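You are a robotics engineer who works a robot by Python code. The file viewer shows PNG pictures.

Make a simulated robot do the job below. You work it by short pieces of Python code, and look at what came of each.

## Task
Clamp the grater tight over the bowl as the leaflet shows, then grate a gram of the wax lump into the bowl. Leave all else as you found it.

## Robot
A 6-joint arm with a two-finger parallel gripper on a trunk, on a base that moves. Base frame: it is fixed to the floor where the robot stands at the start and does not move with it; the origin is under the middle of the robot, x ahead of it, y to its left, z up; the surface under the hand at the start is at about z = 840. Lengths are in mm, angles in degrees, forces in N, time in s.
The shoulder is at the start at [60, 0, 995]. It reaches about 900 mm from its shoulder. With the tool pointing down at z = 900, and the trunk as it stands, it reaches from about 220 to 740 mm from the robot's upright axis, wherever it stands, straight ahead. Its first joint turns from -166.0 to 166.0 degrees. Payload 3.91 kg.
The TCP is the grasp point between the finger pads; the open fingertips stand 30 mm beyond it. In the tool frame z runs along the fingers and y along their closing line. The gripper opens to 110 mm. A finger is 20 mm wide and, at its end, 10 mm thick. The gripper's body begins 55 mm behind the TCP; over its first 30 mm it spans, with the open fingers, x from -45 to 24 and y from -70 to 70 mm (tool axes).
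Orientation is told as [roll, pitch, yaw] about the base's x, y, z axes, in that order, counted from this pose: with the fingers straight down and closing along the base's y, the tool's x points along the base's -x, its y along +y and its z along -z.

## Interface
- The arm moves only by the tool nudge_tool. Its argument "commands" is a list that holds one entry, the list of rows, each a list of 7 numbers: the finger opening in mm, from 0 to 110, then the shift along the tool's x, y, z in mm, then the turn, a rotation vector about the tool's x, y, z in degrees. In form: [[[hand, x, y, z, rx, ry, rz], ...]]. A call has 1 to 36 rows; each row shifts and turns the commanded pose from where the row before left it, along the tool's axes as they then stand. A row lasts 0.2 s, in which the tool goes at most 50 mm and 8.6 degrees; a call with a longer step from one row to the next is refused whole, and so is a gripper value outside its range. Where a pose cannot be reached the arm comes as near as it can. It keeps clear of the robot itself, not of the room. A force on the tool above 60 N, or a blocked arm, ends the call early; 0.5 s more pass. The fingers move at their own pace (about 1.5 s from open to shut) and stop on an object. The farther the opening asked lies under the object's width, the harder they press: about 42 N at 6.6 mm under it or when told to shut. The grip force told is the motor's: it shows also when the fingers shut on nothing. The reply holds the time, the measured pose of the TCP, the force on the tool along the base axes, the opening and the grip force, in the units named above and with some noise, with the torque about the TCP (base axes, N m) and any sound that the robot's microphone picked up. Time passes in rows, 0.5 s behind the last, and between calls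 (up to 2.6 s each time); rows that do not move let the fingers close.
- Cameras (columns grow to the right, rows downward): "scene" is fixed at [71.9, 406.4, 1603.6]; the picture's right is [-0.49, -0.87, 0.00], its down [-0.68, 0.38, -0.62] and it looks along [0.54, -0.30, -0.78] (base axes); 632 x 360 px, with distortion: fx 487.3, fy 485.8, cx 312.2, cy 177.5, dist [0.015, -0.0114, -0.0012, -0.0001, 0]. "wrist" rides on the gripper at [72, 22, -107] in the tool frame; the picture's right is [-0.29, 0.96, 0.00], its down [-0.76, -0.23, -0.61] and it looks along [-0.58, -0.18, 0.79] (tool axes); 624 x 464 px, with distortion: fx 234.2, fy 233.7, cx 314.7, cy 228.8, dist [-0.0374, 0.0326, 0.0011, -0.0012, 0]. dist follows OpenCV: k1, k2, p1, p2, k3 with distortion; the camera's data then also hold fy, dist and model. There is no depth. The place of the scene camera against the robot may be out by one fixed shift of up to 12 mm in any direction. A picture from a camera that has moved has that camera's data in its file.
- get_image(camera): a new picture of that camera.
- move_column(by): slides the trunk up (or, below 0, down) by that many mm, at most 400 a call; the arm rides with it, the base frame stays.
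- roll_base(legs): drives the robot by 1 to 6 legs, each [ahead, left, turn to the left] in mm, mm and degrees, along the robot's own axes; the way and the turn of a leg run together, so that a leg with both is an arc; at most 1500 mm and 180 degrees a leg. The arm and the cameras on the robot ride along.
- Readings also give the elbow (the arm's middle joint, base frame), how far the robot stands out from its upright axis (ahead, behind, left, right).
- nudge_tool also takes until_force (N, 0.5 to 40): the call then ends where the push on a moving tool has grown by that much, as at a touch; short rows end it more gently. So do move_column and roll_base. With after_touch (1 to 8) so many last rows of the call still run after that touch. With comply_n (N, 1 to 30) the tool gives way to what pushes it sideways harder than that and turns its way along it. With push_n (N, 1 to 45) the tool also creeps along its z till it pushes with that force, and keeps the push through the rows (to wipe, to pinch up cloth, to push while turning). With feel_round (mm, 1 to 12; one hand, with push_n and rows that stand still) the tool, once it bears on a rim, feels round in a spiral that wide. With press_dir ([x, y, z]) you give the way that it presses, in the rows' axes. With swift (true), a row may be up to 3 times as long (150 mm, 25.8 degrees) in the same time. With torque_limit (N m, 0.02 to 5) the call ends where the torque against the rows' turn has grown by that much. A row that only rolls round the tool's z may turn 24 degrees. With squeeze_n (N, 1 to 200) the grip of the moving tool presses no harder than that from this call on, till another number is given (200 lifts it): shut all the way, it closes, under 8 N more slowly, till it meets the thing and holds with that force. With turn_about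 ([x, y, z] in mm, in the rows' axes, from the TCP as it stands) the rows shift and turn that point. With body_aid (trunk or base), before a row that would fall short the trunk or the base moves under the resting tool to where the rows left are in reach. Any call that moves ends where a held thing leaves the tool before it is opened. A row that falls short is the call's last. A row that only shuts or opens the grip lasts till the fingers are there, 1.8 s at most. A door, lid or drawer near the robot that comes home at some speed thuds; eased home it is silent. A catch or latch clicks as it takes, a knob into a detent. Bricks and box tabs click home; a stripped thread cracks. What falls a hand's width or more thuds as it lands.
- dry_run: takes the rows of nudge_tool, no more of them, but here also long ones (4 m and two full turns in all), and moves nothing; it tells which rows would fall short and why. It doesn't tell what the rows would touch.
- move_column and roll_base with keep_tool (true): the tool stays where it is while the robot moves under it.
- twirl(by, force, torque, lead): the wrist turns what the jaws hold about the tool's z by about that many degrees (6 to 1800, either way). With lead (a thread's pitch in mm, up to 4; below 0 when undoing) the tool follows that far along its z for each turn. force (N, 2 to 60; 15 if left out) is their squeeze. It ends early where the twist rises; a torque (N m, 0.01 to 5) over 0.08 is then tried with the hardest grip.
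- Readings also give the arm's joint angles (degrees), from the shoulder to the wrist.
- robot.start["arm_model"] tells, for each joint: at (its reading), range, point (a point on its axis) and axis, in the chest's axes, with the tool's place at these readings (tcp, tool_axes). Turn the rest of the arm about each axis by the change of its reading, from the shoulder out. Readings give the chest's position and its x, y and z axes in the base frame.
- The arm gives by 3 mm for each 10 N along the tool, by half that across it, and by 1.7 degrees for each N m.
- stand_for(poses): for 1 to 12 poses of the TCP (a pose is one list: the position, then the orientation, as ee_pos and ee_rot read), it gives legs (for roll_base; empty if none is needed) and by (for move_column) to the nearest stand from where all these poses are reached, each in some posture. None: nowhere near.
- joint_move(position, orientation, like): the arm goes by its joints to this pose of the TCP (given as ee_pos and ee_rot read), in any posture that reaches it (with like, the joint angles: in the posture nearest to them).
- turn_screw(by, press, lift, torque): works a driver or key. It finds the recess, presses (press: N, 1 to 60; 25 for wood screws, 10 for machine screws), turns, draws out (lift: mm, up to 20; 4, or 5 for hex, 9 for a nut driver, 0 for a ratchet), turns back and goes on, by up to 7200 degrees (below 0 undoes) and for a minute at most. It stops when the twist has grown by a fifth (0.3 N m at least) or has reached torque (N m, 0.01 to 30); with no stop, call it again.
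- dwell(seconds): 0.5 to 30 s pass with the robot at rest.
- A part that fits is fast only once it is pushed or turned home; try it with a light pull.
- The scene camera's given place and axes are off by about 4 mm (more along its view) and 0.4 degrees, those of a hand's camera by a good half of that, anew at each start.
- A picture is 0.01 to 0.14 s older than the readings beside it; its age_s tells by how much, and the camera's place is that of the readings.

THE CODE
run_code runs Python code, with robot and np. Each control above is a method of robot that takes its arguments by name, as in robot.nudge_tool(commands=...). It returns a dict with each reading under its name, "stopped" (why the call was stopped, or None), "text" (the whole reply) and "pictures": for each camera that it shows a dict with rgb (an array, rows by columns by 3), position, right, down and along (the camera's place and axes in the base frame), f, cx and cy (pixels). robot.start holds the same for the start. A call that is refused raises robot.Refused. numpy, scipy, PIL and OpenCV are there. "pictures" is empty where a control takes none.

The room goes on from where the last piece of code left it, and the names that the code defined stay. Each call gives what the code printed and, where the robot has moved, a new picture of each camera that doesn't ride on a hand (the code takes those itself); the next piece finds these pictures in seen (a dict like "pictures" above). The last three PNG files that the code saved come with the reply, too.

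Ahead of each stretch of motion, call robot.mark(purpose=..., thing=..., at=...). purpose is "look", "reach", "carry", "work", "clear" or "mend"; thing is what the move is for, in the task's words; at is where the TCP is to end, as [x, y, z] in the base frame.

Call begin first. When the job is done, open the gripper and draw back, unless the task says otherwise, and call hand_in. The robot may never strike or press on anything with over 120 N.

Request:
begin()

```text
The code runs in /workdir/runs/start0.
clock: 0.0
ee_pos: [439.4, -96.2, 1021.7]
ee_rot: [-0.1, -0.1, 0.0]
contact_force: [-0.4, 0.2, 0.8]
moment: [0.01, -0.02, -0.01]
opening: 110.3
grasp_force: 0.0
joint angles: [14.2, 17.1, 0.0, 89.3, 0.0, 73.6, -14.2]
elbow: [136.5, -18.5, 1354.9]
trunk travel left (down, up): [-435.0, 155.0]
robot x, y, heading: [-0.5, -1.3, 0.0]
stands out: [488.0, 296.0, 296.0, 296.0]
chest position: [0.4, -0.4, 994.4]
chest axes: [[1.0, 0.0, -0.0005], [0.0, 1.0, -0.0003], [0.0005, 0.0003, 1.0]]
at 0 s; pictures: scene
```

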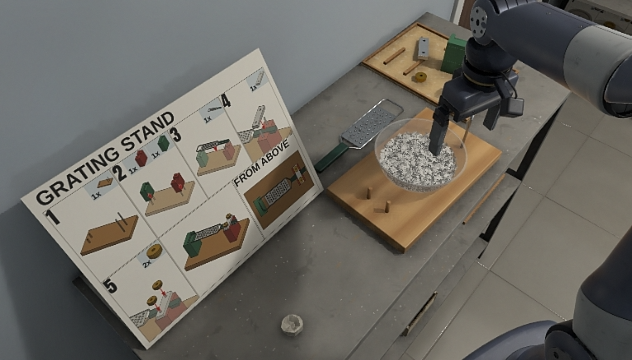

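```python
from PIL import Image
import cv2
print(robot.start.keys())
print(robot.start['arm_model'])
s=robot.get_image(camera='scene'); w=robot.get_image(camera='wrist')
print(s['text']); 
S=s['pictures']['scene']; W=w['pictures']['wrist']
print({k:v for k,v in S.items() if k!='rgb'}); print({k:v for k,v in W.items() if k!='rgb'})
Image.fromarray(S['rgb']).resize((1896,1080),Image.LANCZOS).save('s.png')
Image.fromarray(W['rgb']).resize((1248,928),Image.LANCZOS).save('w.png')
```

```text
dict_keys(['stopped', 'text', 'clock', 'ee_pos', 'ee_rot', 'contact_force', 'moment', 'opening', 'grasp_force', 'joint angles', 'elbow', 'trunk travel left (down, up)', 'robot x, y, heading', 'stands out', 'chest position', 'chest axes', 'pictures', 'arm_model'])
{'at': [14.21, 17.1, 0.0, 89.31, 0.0, 73.58, -14.21], 'range': [[-164.0, 164.0], [-84.0, 118.0], [0.0, 0.0], [2.0, 152.0], [-164.0, 164.0], [-115.0, 115.0], [-172.0, 172.0]], 'point': [[59.6, -0.2, -165.4], [59.5, -0.3, 0.2], [90.6, -8.2, 104.6], [135.4, -19.6, 356.9], [227.1, -42.8, 297.8], [439.6, -96.6, 233.3], [439.7, -96.6, 163.3]], 'axis': [[0.0005, 0.0003, -1.0], [0.2455, 0.9694, 0.0004], [0.0, 0.0, 0.0], [0.2455, 0.9694, 0.0004], [0.93, -0.2354, -0.2822], [0.2455, 0.9694, 0.0003], [0.0005, 0.0002, -1.0]], 'slides': [False, False, False, False, False, False, False], 'tcp': [439.7, -96.5, 28.3], 'tool_axes': [[-1.0, 0.0, -0.0005], [0.0, 1.0, 0.0002], [0.0005, 0.0002, -1.0]]}
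taken
{'position': array([  71.9,  406.4, 1603.6]), 'right': array([-0.4905, -0.8715,  0.    ]), 'down': array([-0.6832,  0.3845, -0.6208]), 'along': array([ 0.541 , -0.3045, -0.784 ]), 'f': 487.3, 'cx': 312.2, 'cy': 177.5, 'fy': 485.8, 'dist': array([ 0.015 , -0.0114, -0.0012, -0.0001,  0.    ]), 'model': 'radial', 'age_s': 0.047}
{'position': array([ 368.2,  -74.5, 1127.8]), 'right': array([ 2.906e-01,  9.569e-01, -1.000e-04]), 'down': array([ 0.7604, -0.2309,  0.6069]), 'along': array([ 0.5807, -0.1765, -0.7947]), 'f': 234.2, 'cx': 314.7, 'cy': 228.8, 'fy': 233.7, 'dist': array([-0.0374,  0.0326,  0.0011, -0.0012,  0.    ]), 'model': 'radial', 'age_s': 0.04}
at 0 s; pictures: s.png, w.png
```

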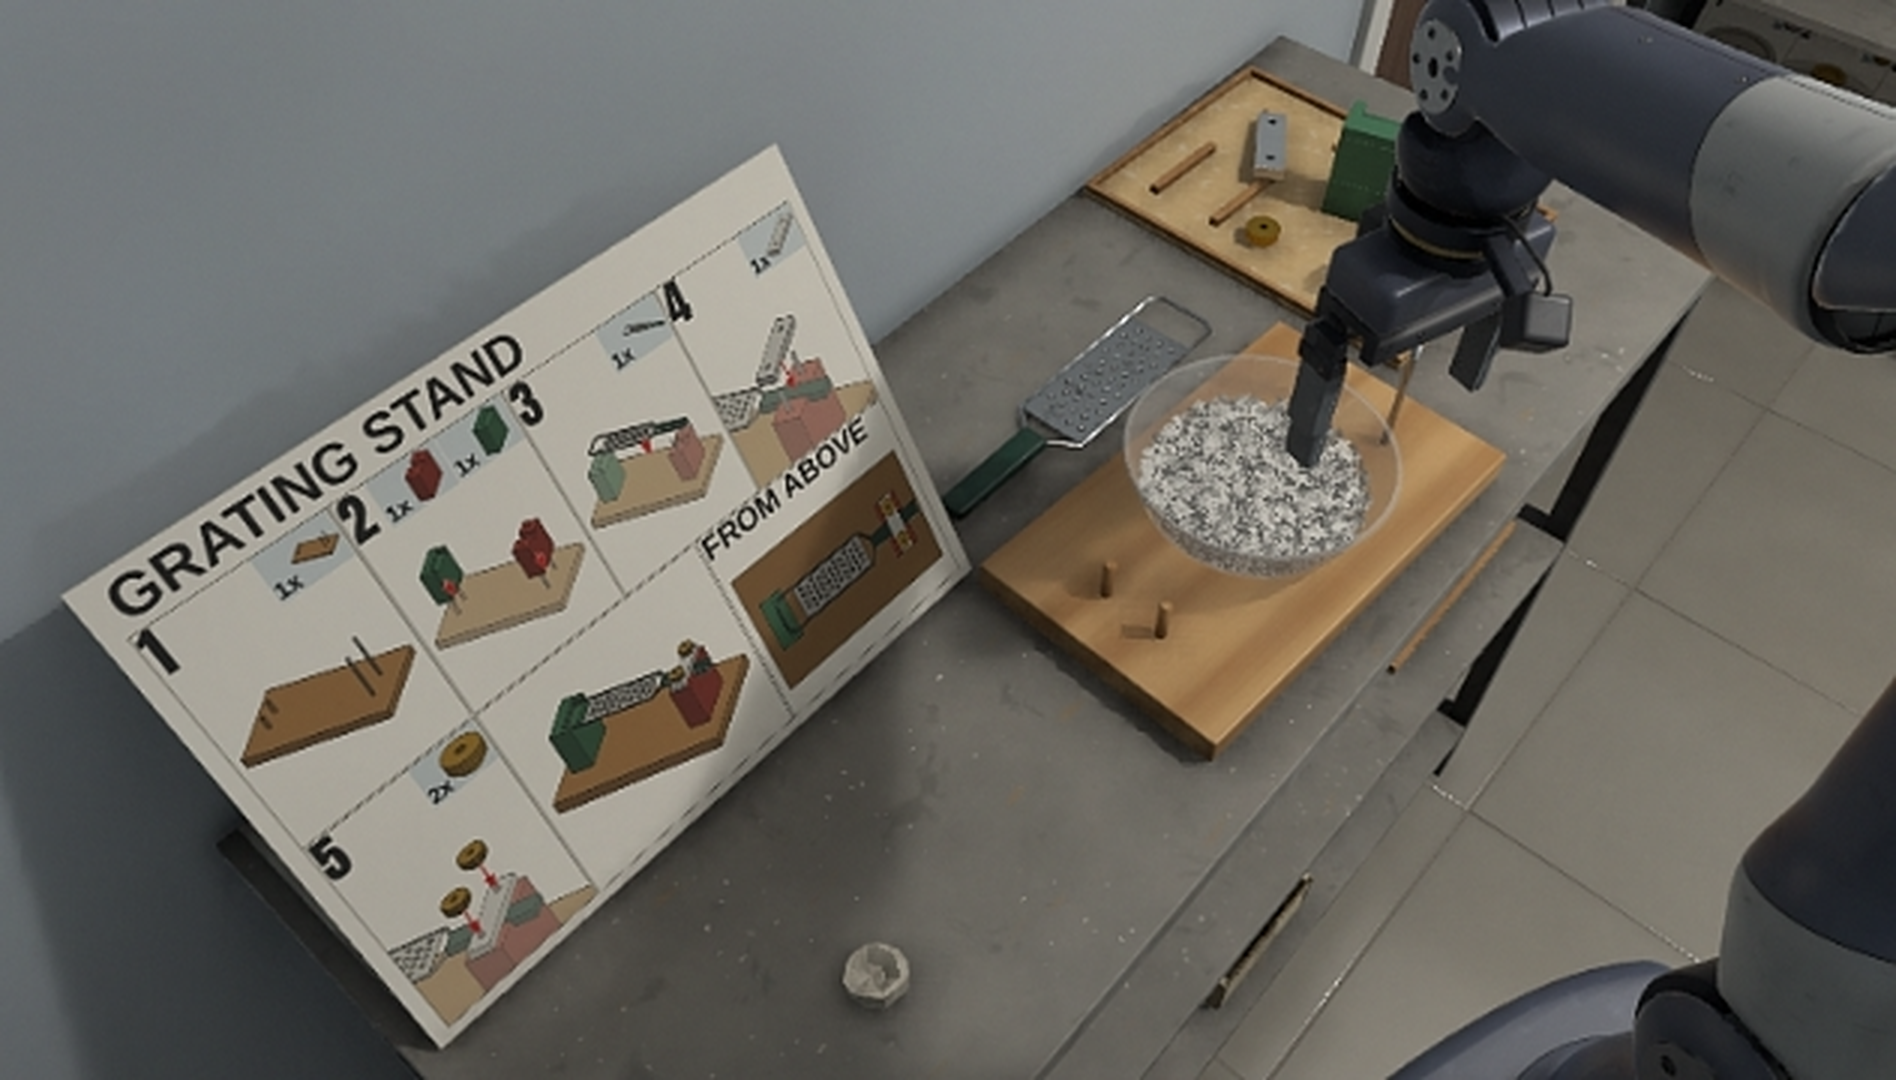

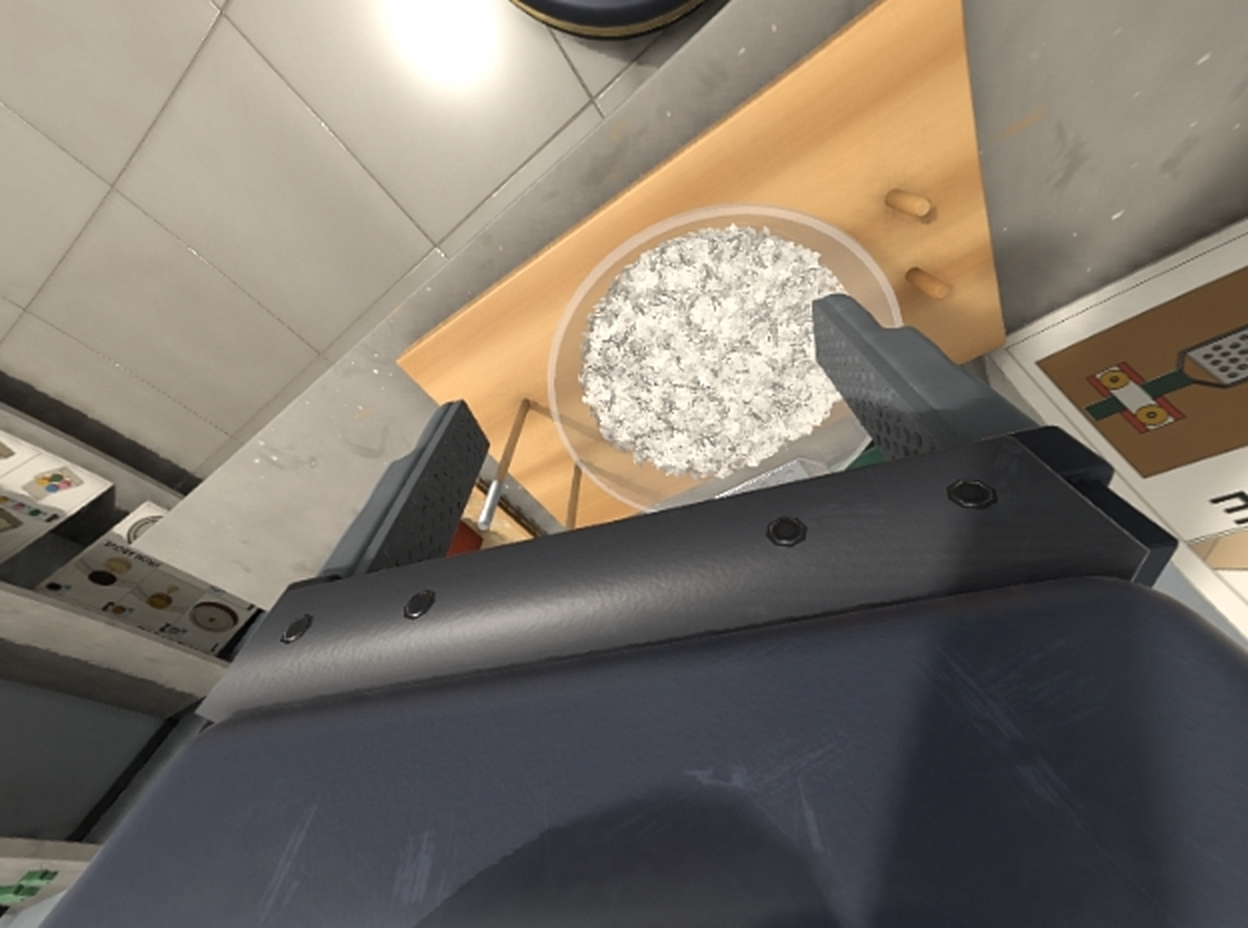

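```python
def grab(cam,n=8):
    ims=[]
    for i in range(n):
        p=robot.get_image(camera=cam)['pictures'][cam]
        ims.append(p['rgb'].astype(np.float32))
    p=dict(p); p['rgb']=np.clip(np.mean(ims,0),0,255).astype(np.uint8)
    return p
def K(p): return np.array([[p['f'],0,p['cx']],[0,p['fy'],p['cy']],[0,0,1.]])
def Rc(p): return np.array([p['right'],p['down'],p['along']])
def ray(p,uv):
    n=cv2.undistortPoints(np.array([[uv]],float),K(p),np.array(p['dist']))[0,0]
    d=Rc(p).T@np.array([n[0],n[1],1]); return d/np.linalg.norm(d)
def onz(p,uv,z):
    d=ray(p,uv); o=np.array(p['position']); return o+d*(z-o[2])/d[2]
def proj(p,X):
    X=np.atleast_2d(np.array(X,float)); c=(X-np.array(p['position']))@Rc(p).T
    uv,_=cv2.projectPoints(c,np.zeros(3),np.zeros(3),K(p),np.array(p['dist'])); return uv[:,0]
def tri(obs):
    A=np.zeros((3,3)); b=np.zeros(3)
    for p,uv in obs:
        d=ray(p,uv); M=np.eye(3)-np.outer(d,d); A+=M; b+=M@np.array(p['position'])
    X=np.linalg.solve(A,b)
    return X,[np.round(proj(p,X)[0]-np.array(uv),1) for p,uv in obs]
def crop(p,box,sc,name,grid=10,pts=None):
    x0,y0,x1,y1=box
    im=p['rgb'][y0:y1,x0:x1]
    im=cv2.resize(im,None,fx=sc,fy=sc,interpolation=cv2.INTER_CUBIC).copy()
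    if grid:
        for x in range((x0//grid+1)*grid,x1,grid):
            X=int((x-x0+.5)*sc); cv2.line(im,(X,0),(X,8),(255,255,0),1); cv2.putText(im,str(x),(X-12,20),0,0.38,(255,255,0),1)
        for y in range((y0//grid+1)*grid,y1,grid):
            Y=int((y-y0+.5)*sc); cv2.line(im,(0,Y),(8,Y),(255,255,0),1); cv2.putText(im,str(y),(10,Y+4),0,0.38,(255,255,0),1)
        for x in range((x0//grid+1)*grid,x1,grid):
            for y in range((y0//grid+1)*grid,y1,grid):
                cv2.circle(im,(int((x-x0+.5)*sc),int((y-y0+.5)*sc)),1,(0,255,255),-1)
    if pts is not None:
        for u,v in pts:
            cv2.drawMarker(im,(int((u-x0+.5)*sc),int((v-y0+.5)*sc)),(255,0,255),cv2.MARKER_CROSS,9,1)
    Image.fromarray(im).save(name)
S0=grab('scene',16); W0=grab('wrist',8)
src=np.float32([[62,598],[777,143],[972,572],[442,1050]])/3-0.33
dst=np.float32([[0,0],[1800,0],[1800,1270],[0,1270]])
H=cv2.getPerspectiveTransform(src,dst)
Image.fromarray(cv2.warpPerspective(S0['rgb'],H,(1800,1270),flags=cv2.INTER_LANCZOS4)).save('leaf.png')
crop(S0,(350,0,530,130),9,'tray.png')
crop(S0,(300,90,520,260),7,'board.png')
```

```text
at 0 s; pictures: leaf.png, tray.png, board.png
```

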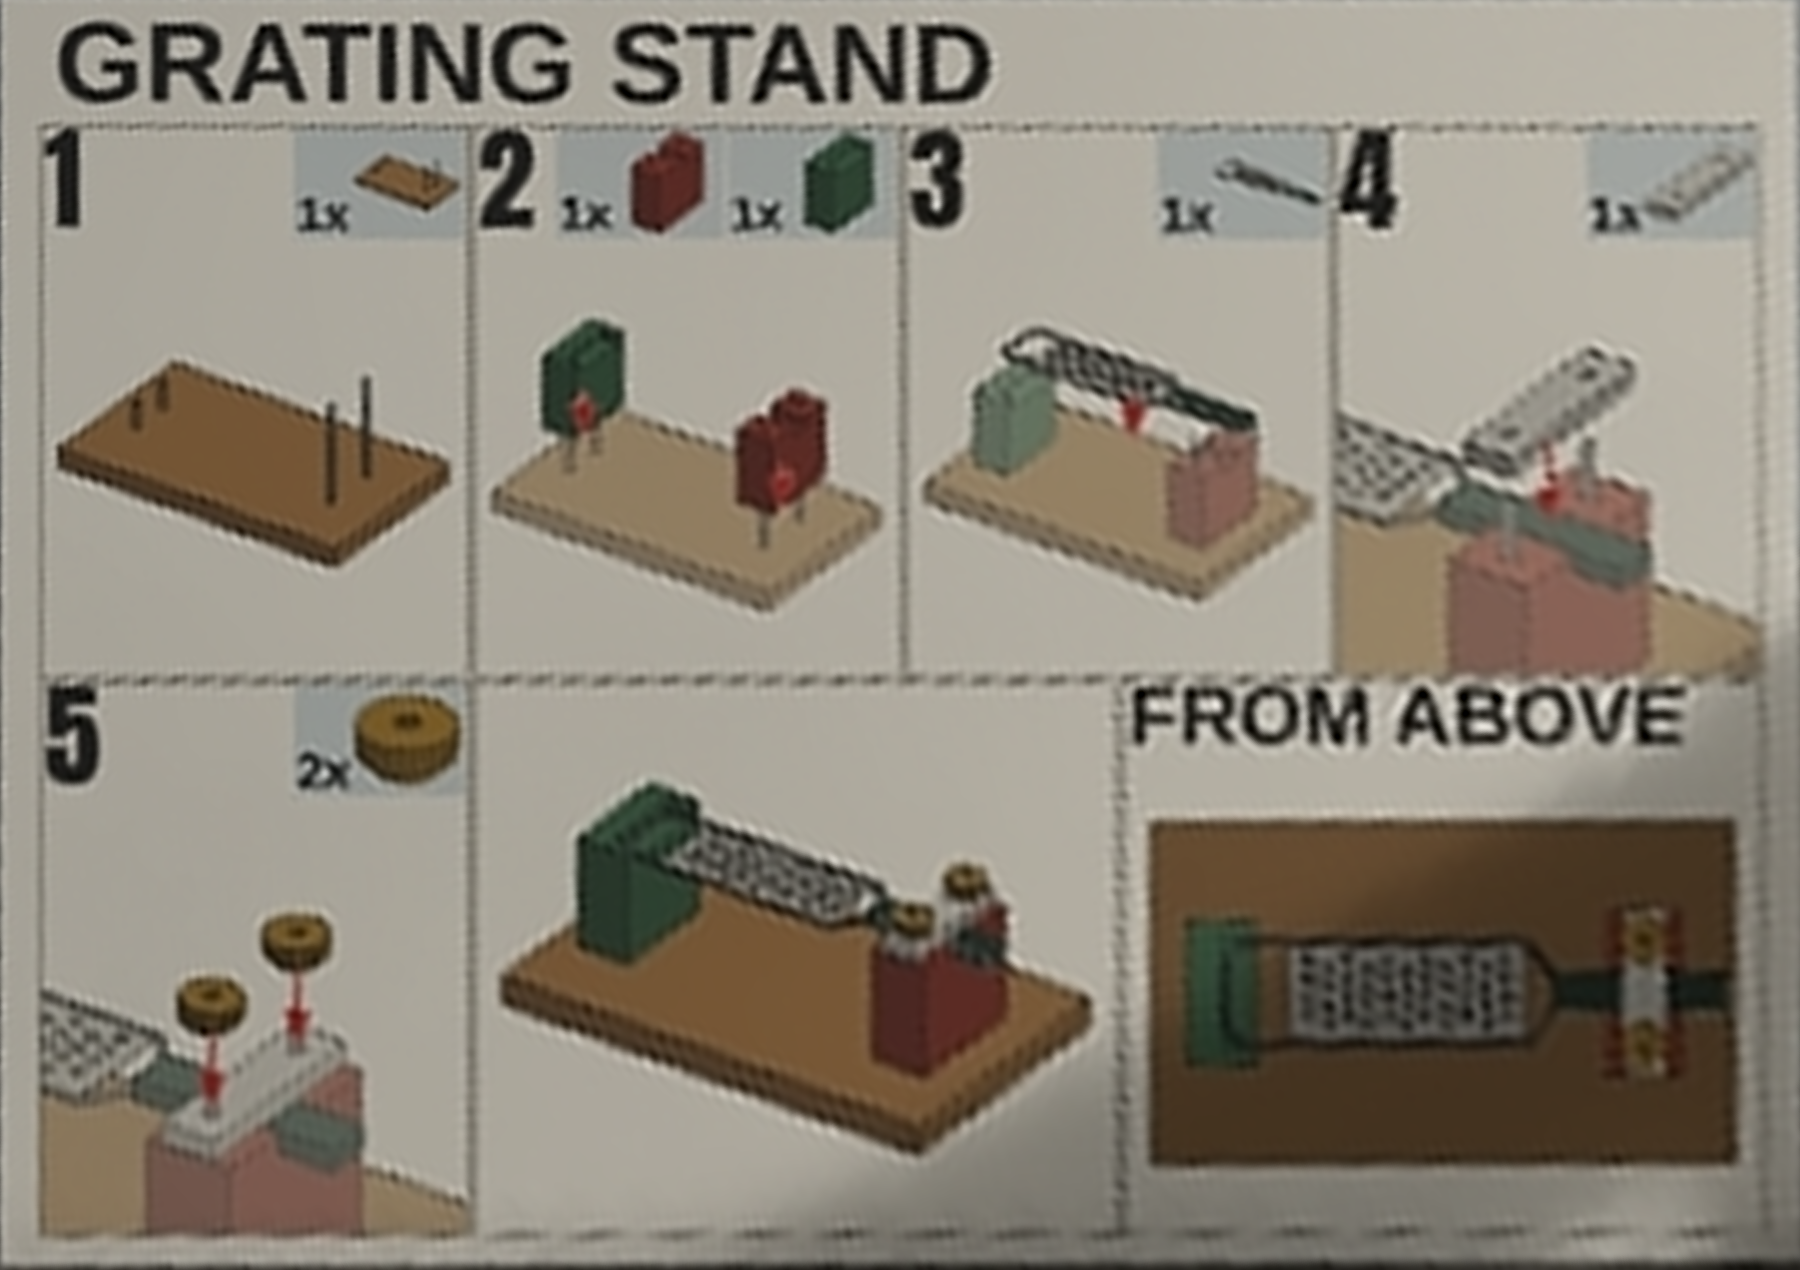

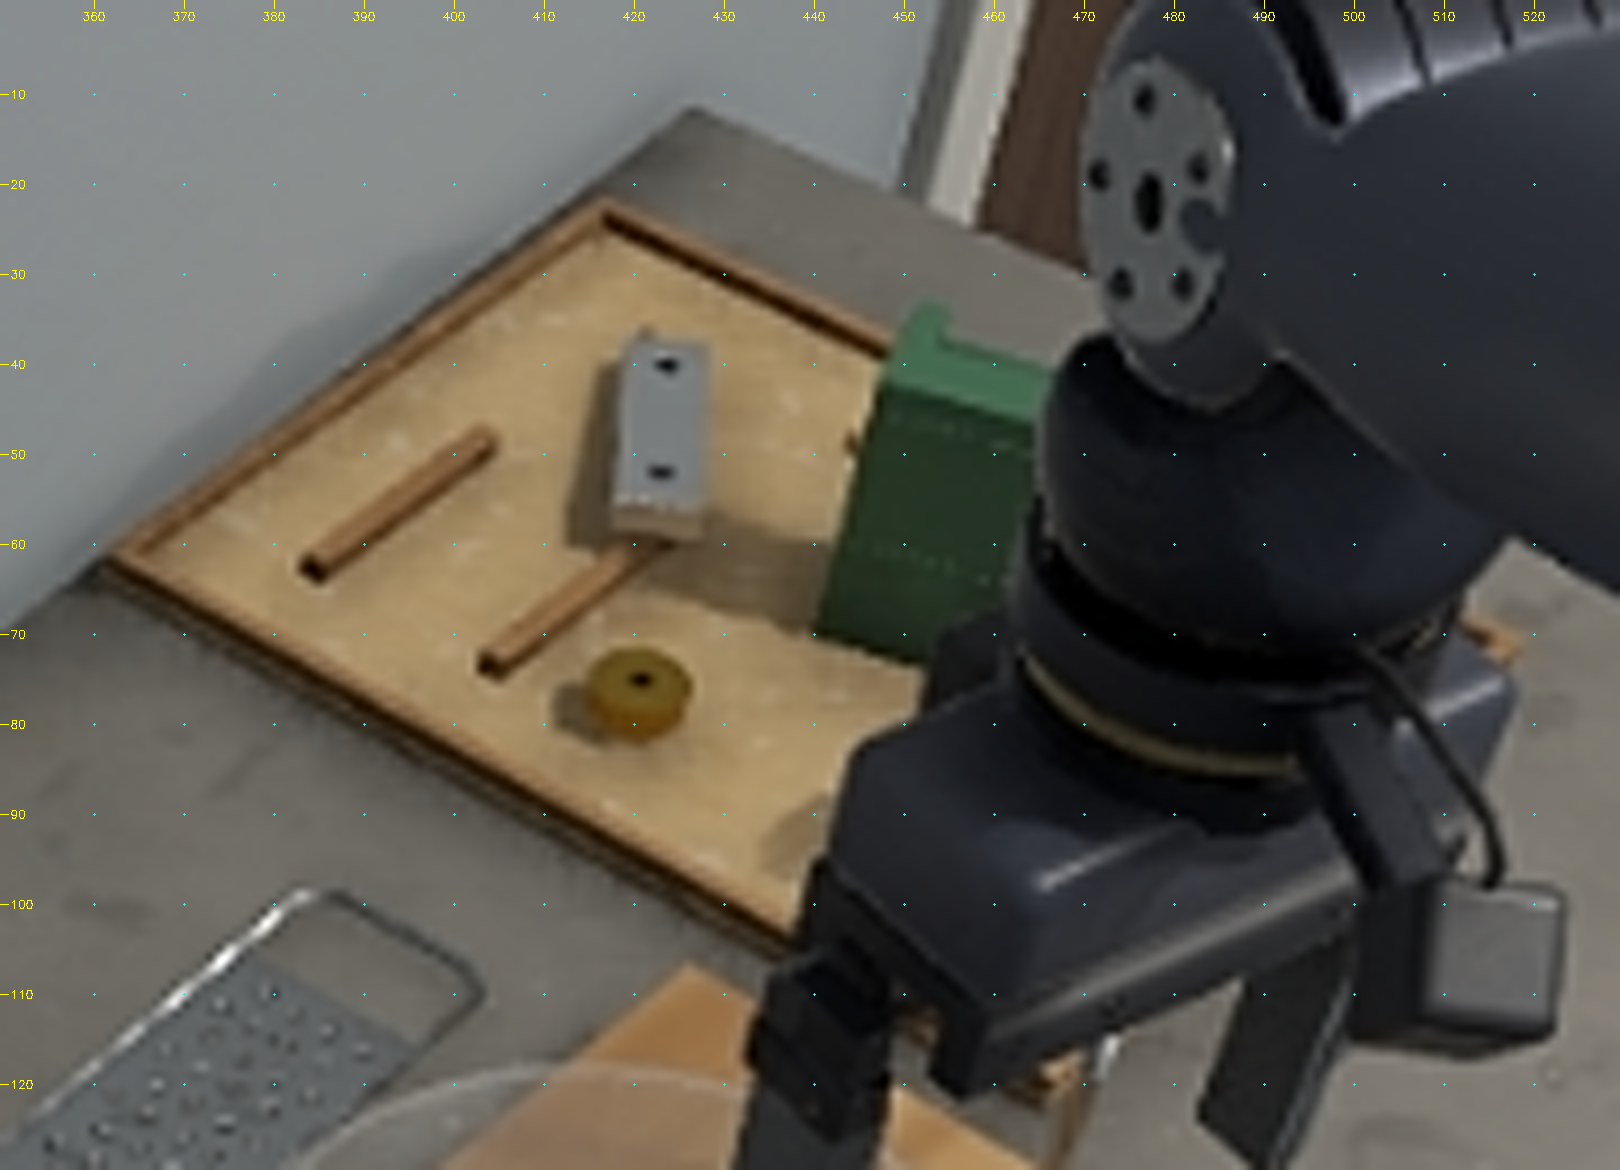

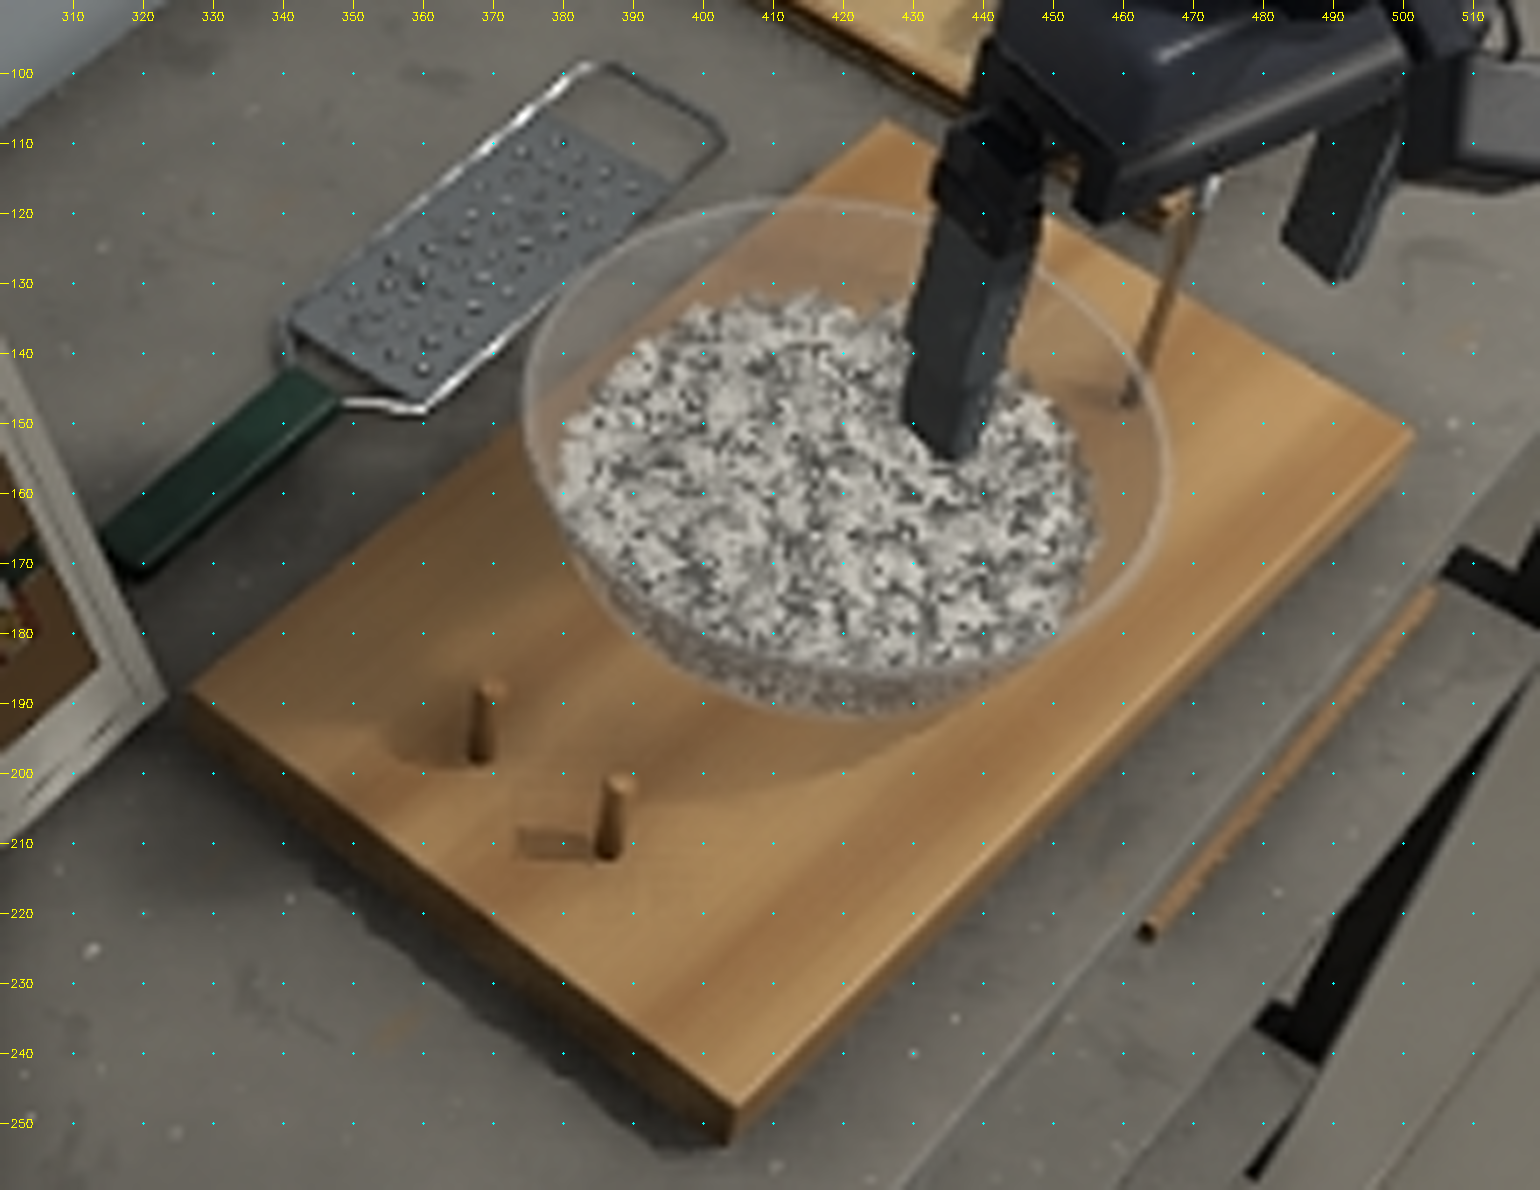

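```python
crop(W0,(180,150,340,290),9,'a.png')
crop(W0,(400,60,540,200),9,'b.png')
crop(W0,(490,100,624,270),8,'c.png')
```

```text
at 0 s; pictures: a.png, b.png, c.png
```

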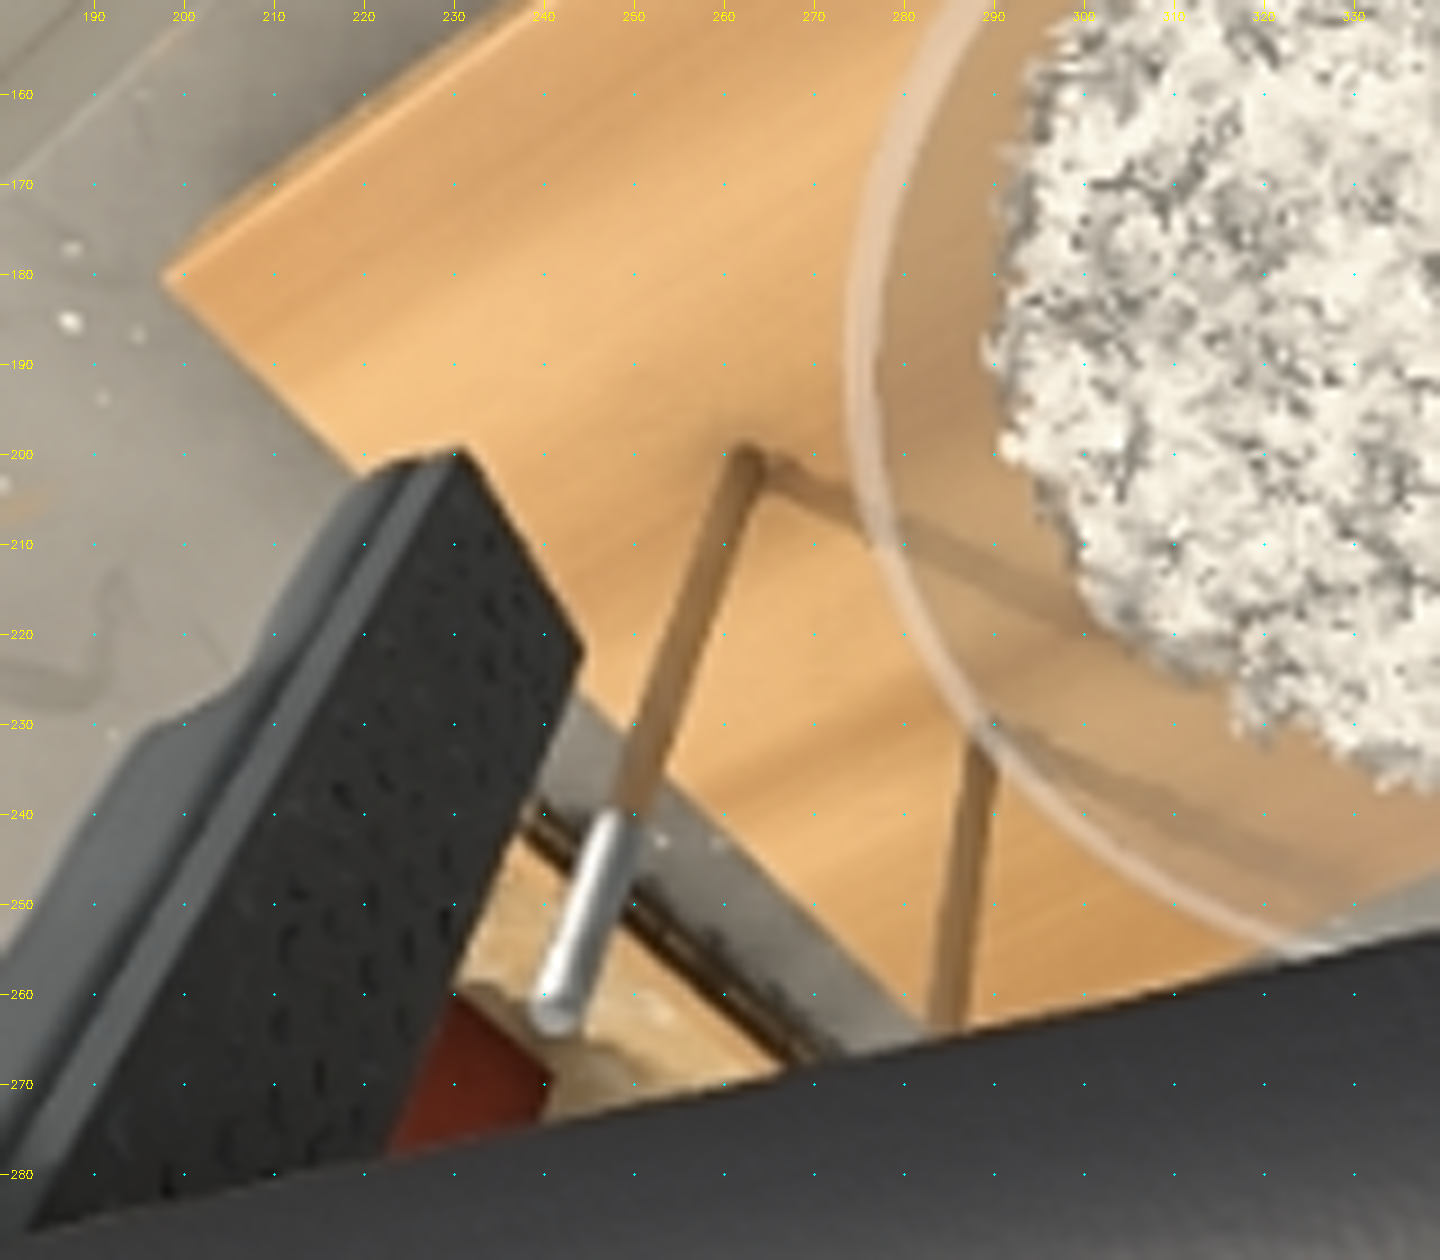

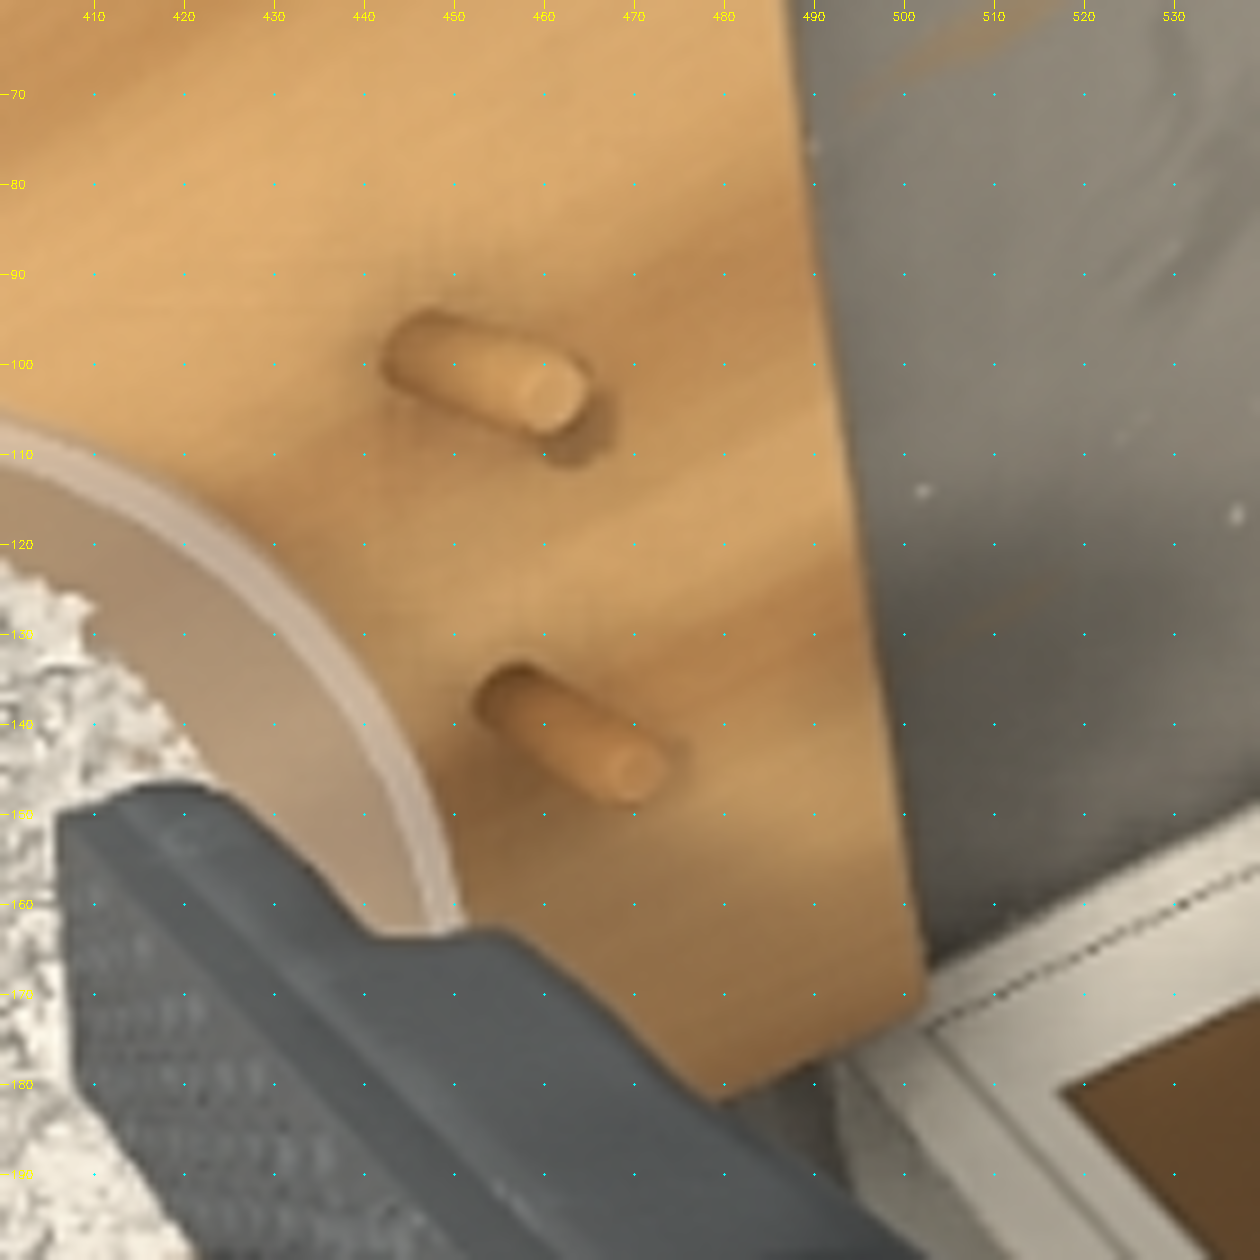

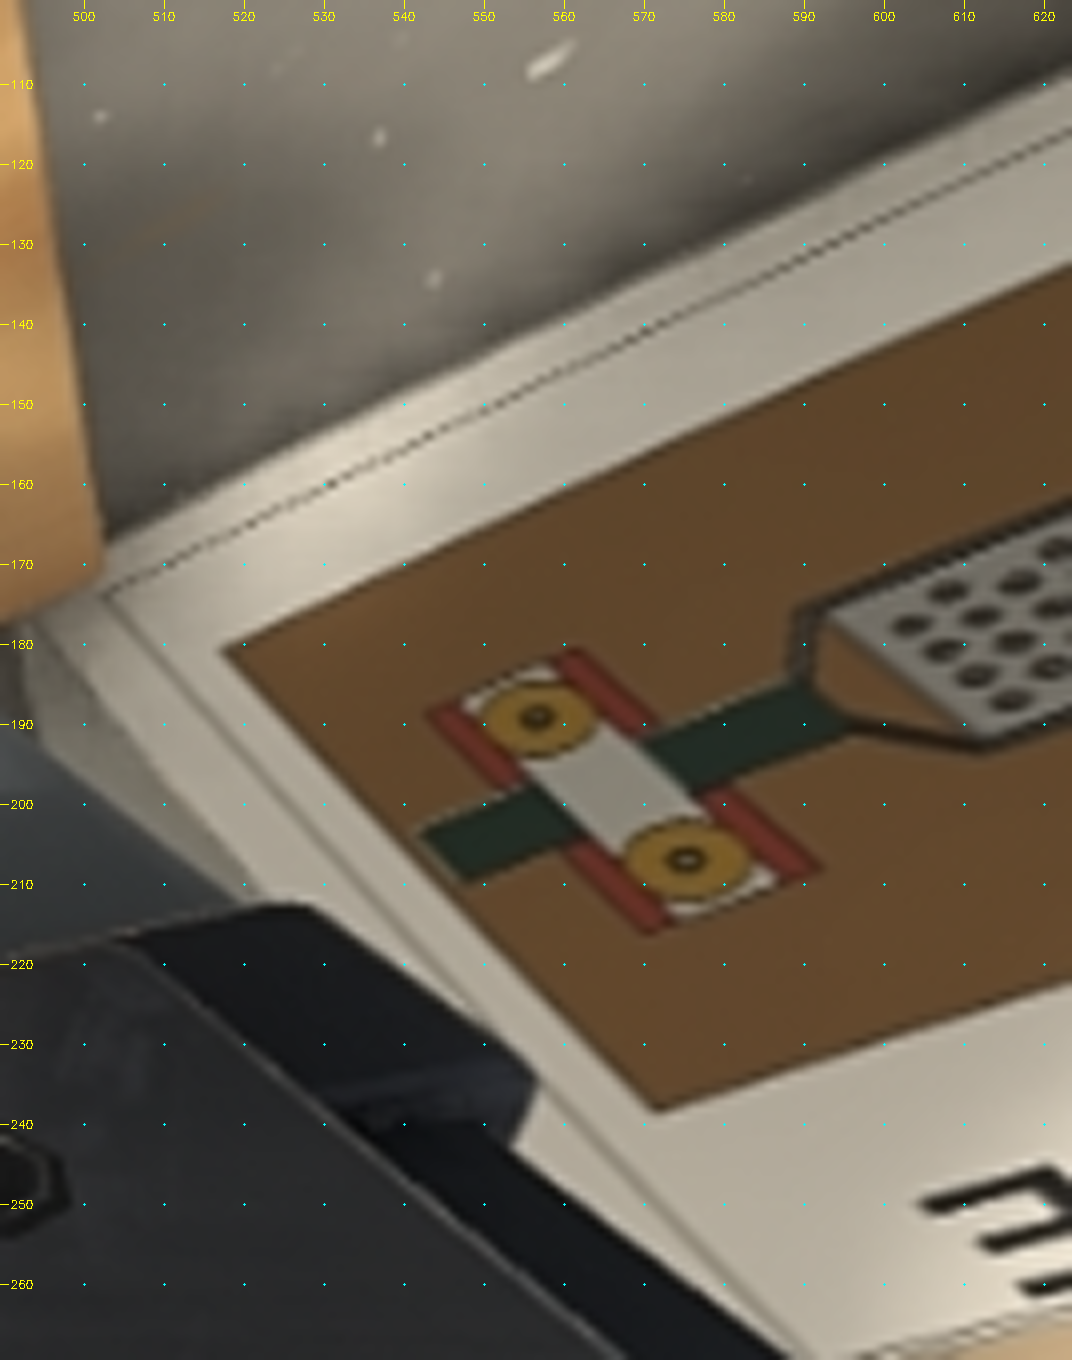

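```python
np.set_printoptions(precision=2,suppress=True,linewidth=150)
P={'cornerNR':((501.5,151.3),(197.8,180.5)),'cornerFL':((326.5,188.3),(502.5,171)),
'rodNbase':((461,146.7),(262.7,201.5)),'pegNbase':((386.3,211),(446.8,98.8)),'pegFbase':((368,197.3),(456.8,137.5)),
'pegNtop':((388.4,201.3),(461,103.3)),'pegFtop':((369.8,187.7),(470,145)),'speck':((507,150),(187.3,185.2))}
for k,(a,b) in P.items(): print(k,*tri([(S0,a),(W0,b)]))
for k,uv,z in [('NL',(404.7,247.5),840),('FR',(426,106.8),840),('NR',(501.5,151.3),840),('FL',(326.5,188.3),840),('NLb',(403.5,253),820),('tray1',(361,61.5),830),('tray2',(416.5,22),830),('tray3',(519,71),830),('tray4',(466,121),830),('nut',(420.7,75),838),('bar1',(423.6,40),835),('bar2',(423,52),835),('green b',(440,69.5),825),('green b2',(452,73),825),('wax',(291.5,324),835),('hend',(317,168),830),('hst',(345,145),830),('loop',(394,103),825)]:
    print(k,onz(S0,uv,z))
print(onz(W0,(262.7,201.5),840))
for z in (930,940,950,960): print(z,onz(W0,(241,262),z),onz(W0,(249,241),z-25))
```

```text
cornerNR [ 445.13 -237.72  877.24] [array([1.6, 0.1]), array([2.7, 0.8])]
cornerFL [543.67 109.04 864.9 ] [array([0.3, 0.7]), array([0.3, 1.2])]
rodNbase [ 502.11 -185.69  861.69] [array([0.8, 0.9]), array([0.9, 1.6])]
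pegNbase [442.92  40.96 867.68] [array([0.7, 0.8]), array([0.7, 2. ])]
pegFbase [485.57  52.98 867.17] [array([0.6, 0.9]), array([0.5, 1.7])]
pegNtop [442.74  40.41 897.1 ] [array([0.9, 1.2]), array([1. , 2.9])]
pegFtop [485.04  52.19 895.96] [array([0.7, 1.2]), array([0.7, 2.5])]
speck [ 451.63 -265.4   860.  ] [array([ 1.5, -0.1]), array([2.5, 0.4])]
NL [377.43  44.07 840.  ]
FR [ 650.61 -213.87  840.  ]
NR [ 466.05 -267.97  840.  ]
FL [561.39  98.66 840.  ]
NLb [377.12  43.33 820.  ]
tray1 [ 868.3  -181.42  830.  ]
tray2 [ 935.73 -403.24  830.  ]
tray3 [ 647.6  -496.71  830.  ]
tray4 [ 577.87 -271.22  830.  ]
nut [ 746.65 -272.29  838.  ]
bar1 [ 857.06 -365.94  835.  ]
bar2 [ 817.92 -334.16  835.  ]
green b [ 751.4  -337.85  825.  ]
green b2 [ 726.41 -354.98  825.  ]
wax [353.51 286.44 835.  ]
hend [622.67  85.08 830.  ]
hst [648.78   1.25 830.  ]
loop [ 708.59 -169.43  825.  ]
[ 510.15 -194.93  840.  ]
930 [ 535.   -217.27  930.  ] [ 525.52 -208.08  905.  ]
940 [ 526.57 -210.06  940.  ] [ 518.46 -202.09  915.  ]
950 [ 518.13 -202.84  950.  ] [ 511.4  -196.09  925.  ]
960 [ 509.7  -195.62  960.  ] [ 504.34 -190.1   935.  ]
at 0 s; pictures: none, as the robot has not moved
```

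```python
from scipy.spatial.transform import Rotation as Rot
R0=np.diag([-1.,1,-1])
def Rtool(rpy): return Rot.from_euler('xyz',rpy,degrees=True).as_matrix()@R0
def rpy_of(R): return Rot.from_matrix(R@R0.T).as_euler('xyz',degrees=True)
st=robot.start
Rt=Rtool(st['ee_rot']); pt=np.array(st['ee_pos'])
print('cam in tool',Rt.T@(W0['position']-pt),(Rc(W0)@Rt))
for y in (-55.15,55.15):
    for x in (10,-10): print(x,y,proj(W0,pt+Rt@np.array([x,y,30])))
e=[onz(S0,uv,840) for uv in [(345,359),(428,258),(520,154),(570,93)]]; print(np.array(e))
e2=[onz(W0,uv,840) for uv in [(366,0),(182,169),(75,268)]]; print(np.array(e2))
for uv in [(484,238),(480,256),(508,171)]: print([onz(S0,uv,z) for z in (0,300,600)])
print([onz(S0,uv,840) for uv in [(426.5,11.5),(570,93),(292,113)]])
print(w.keys())
print(robot.stand_for(poses=[[820,-335,880,0,0,-39],[464,46,950,0,0,16],[350,290,880,0,0,16],[640,20,880,0,0,106]]))
```

```text
cam in tool [  71.01   21.51 -106.26] [[-0.29  0.96 -0.  ]
 [-0.76 -0.23 -0.61]
 [-0.58 -0.18  0.8 ]]
10 -55.15 [[231.92 201.87]]
-10 -55.15 [[245.53 224.69]]
10 55.15 [[398.43 155.27]]
-10 55.15 [[401.12 184.49]]
[[ 262.01  241.37  840.  ]
 [ 339.96   20.88  840.  ]
 [ 441.61 -296.    840.  ]
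 [ 523.99 -530.58  840.  ]]
[[ 346.46  -20.06  840.  ]
 [ 434.15 -275.13  840.  ]
 [ 538.48 -569.52  840.  ]]
[array([ 599.27, -642.61,    0.  ]), array([ 500.61, -446.36,  300.  ]), array([ 401.95, -250.11,  600.  ])]
[array([ 547.  , -576.61,    0.  ]), array([ 458.12, -392.71,  300.  ]), array([ 369.24, -208.81,  600.  ])]
[array([ 802.16, -955.77,    0.  ]), array([ 665.54, -700.93,  300.  ]), array([ 528.93, -446.1 ,  600.  ])]
[array([ 950.54, -446.02,  840.  ]), array([ 523.99, -530.58,  840.  ]), array([781.43,  58.79, 840.  ])]
dict_keys(['stopped', 'text', 'taken', 'pictures'])
{'stopped': None, 'text': 'legs: None\nby: None', 'legs': None, 'by': None, 'pictures': {}}
at 0 s; pictures: scene
```

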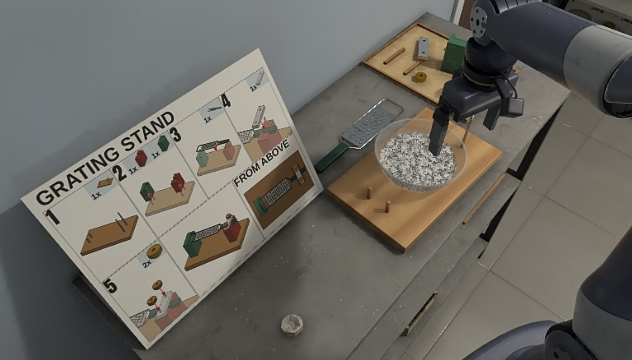

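```python
def grab(cam,n=8):
    ps=[robot.get_image(camera=cam)['pictures'][cam] for i in range(n)]
    p=dict(ps[-1]); p['rgb']=np.clip(np.mean([q['rgb'].astype(np.float32) for q in ps],0)+.5,0,255).astype(np.uint8)
    p['possd']=np.std([q['position'] for q in ps],0)
    p['position']=np.mean([q['position'] for q in ps],0)
    M=np.mean([Rc(q) for q in ps],0); U,_,Vt=np.linalg.svd(M); M=U@Vt
    p['right'],p['down'],p['along']=M
    return p
W0=grab('wrist',16); print(W0['position'],W0['possd'],Rc(W0))
print([onz(W0,uv,0) for uv in [(0,0),(250,0),(0,180)]])
robot.mark(purpose='reach',thing='red block on the tray',at=[542,-408,1022])
r=robot.roll_base(legs=[[103,-312,0]])
print(r['text'])
W1=grab('wrist',12); S1=grab('scene',12)
crop(S1,(350,0,530,130),9,'tray.png')
crop(W1,(0,0,624,464),2,'w.png',50)
```

```text
[ 368.2  -74.5 1127.8] [0. 0. 0.] [[ 0.29  0.96 -0.  ]
 [ 0.76 -0.23  0.61]
 [ 0.58 -0.18 -0.79]]
[array([  -17.95, -1036.65,     0.  ]), array([ 166.81, -247.38,    0.  ]), array([  428.61, -1757.1 ,     0.  ])]
clock: 2.3
ee_pos: [543.3, -410.6, 1023.6]
ee_rot: [0.0, 0.2, -0.4]
contact_force: [0.9, 0.6, -1.1]
moment: [-0.01, 0.01, 0.01]
opening: 110.3
grasp_force: 0.1
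joint angles: [14.2, 17.1, 0.0, 89.3, 0.0, 73.6, -14.2]
elbow: [238.0, -332.6, 1352.3]
trunk travel left (down, up): [-435.0, 155.0]
robot x, y, heading: [103.2, -310.2, -0.3]
stands out: [488.0, 296.0, 296.0, 296.0]
chest position: [102.3, -309.7, 994.6]
chest axes: [[1.0, -0.0069, -0.0004], [0.0069, 1.0, -0.0004], [0.0004, 0.0004, 1.0]]
at 2 s; pictures: scene, tray.png, w.png
```

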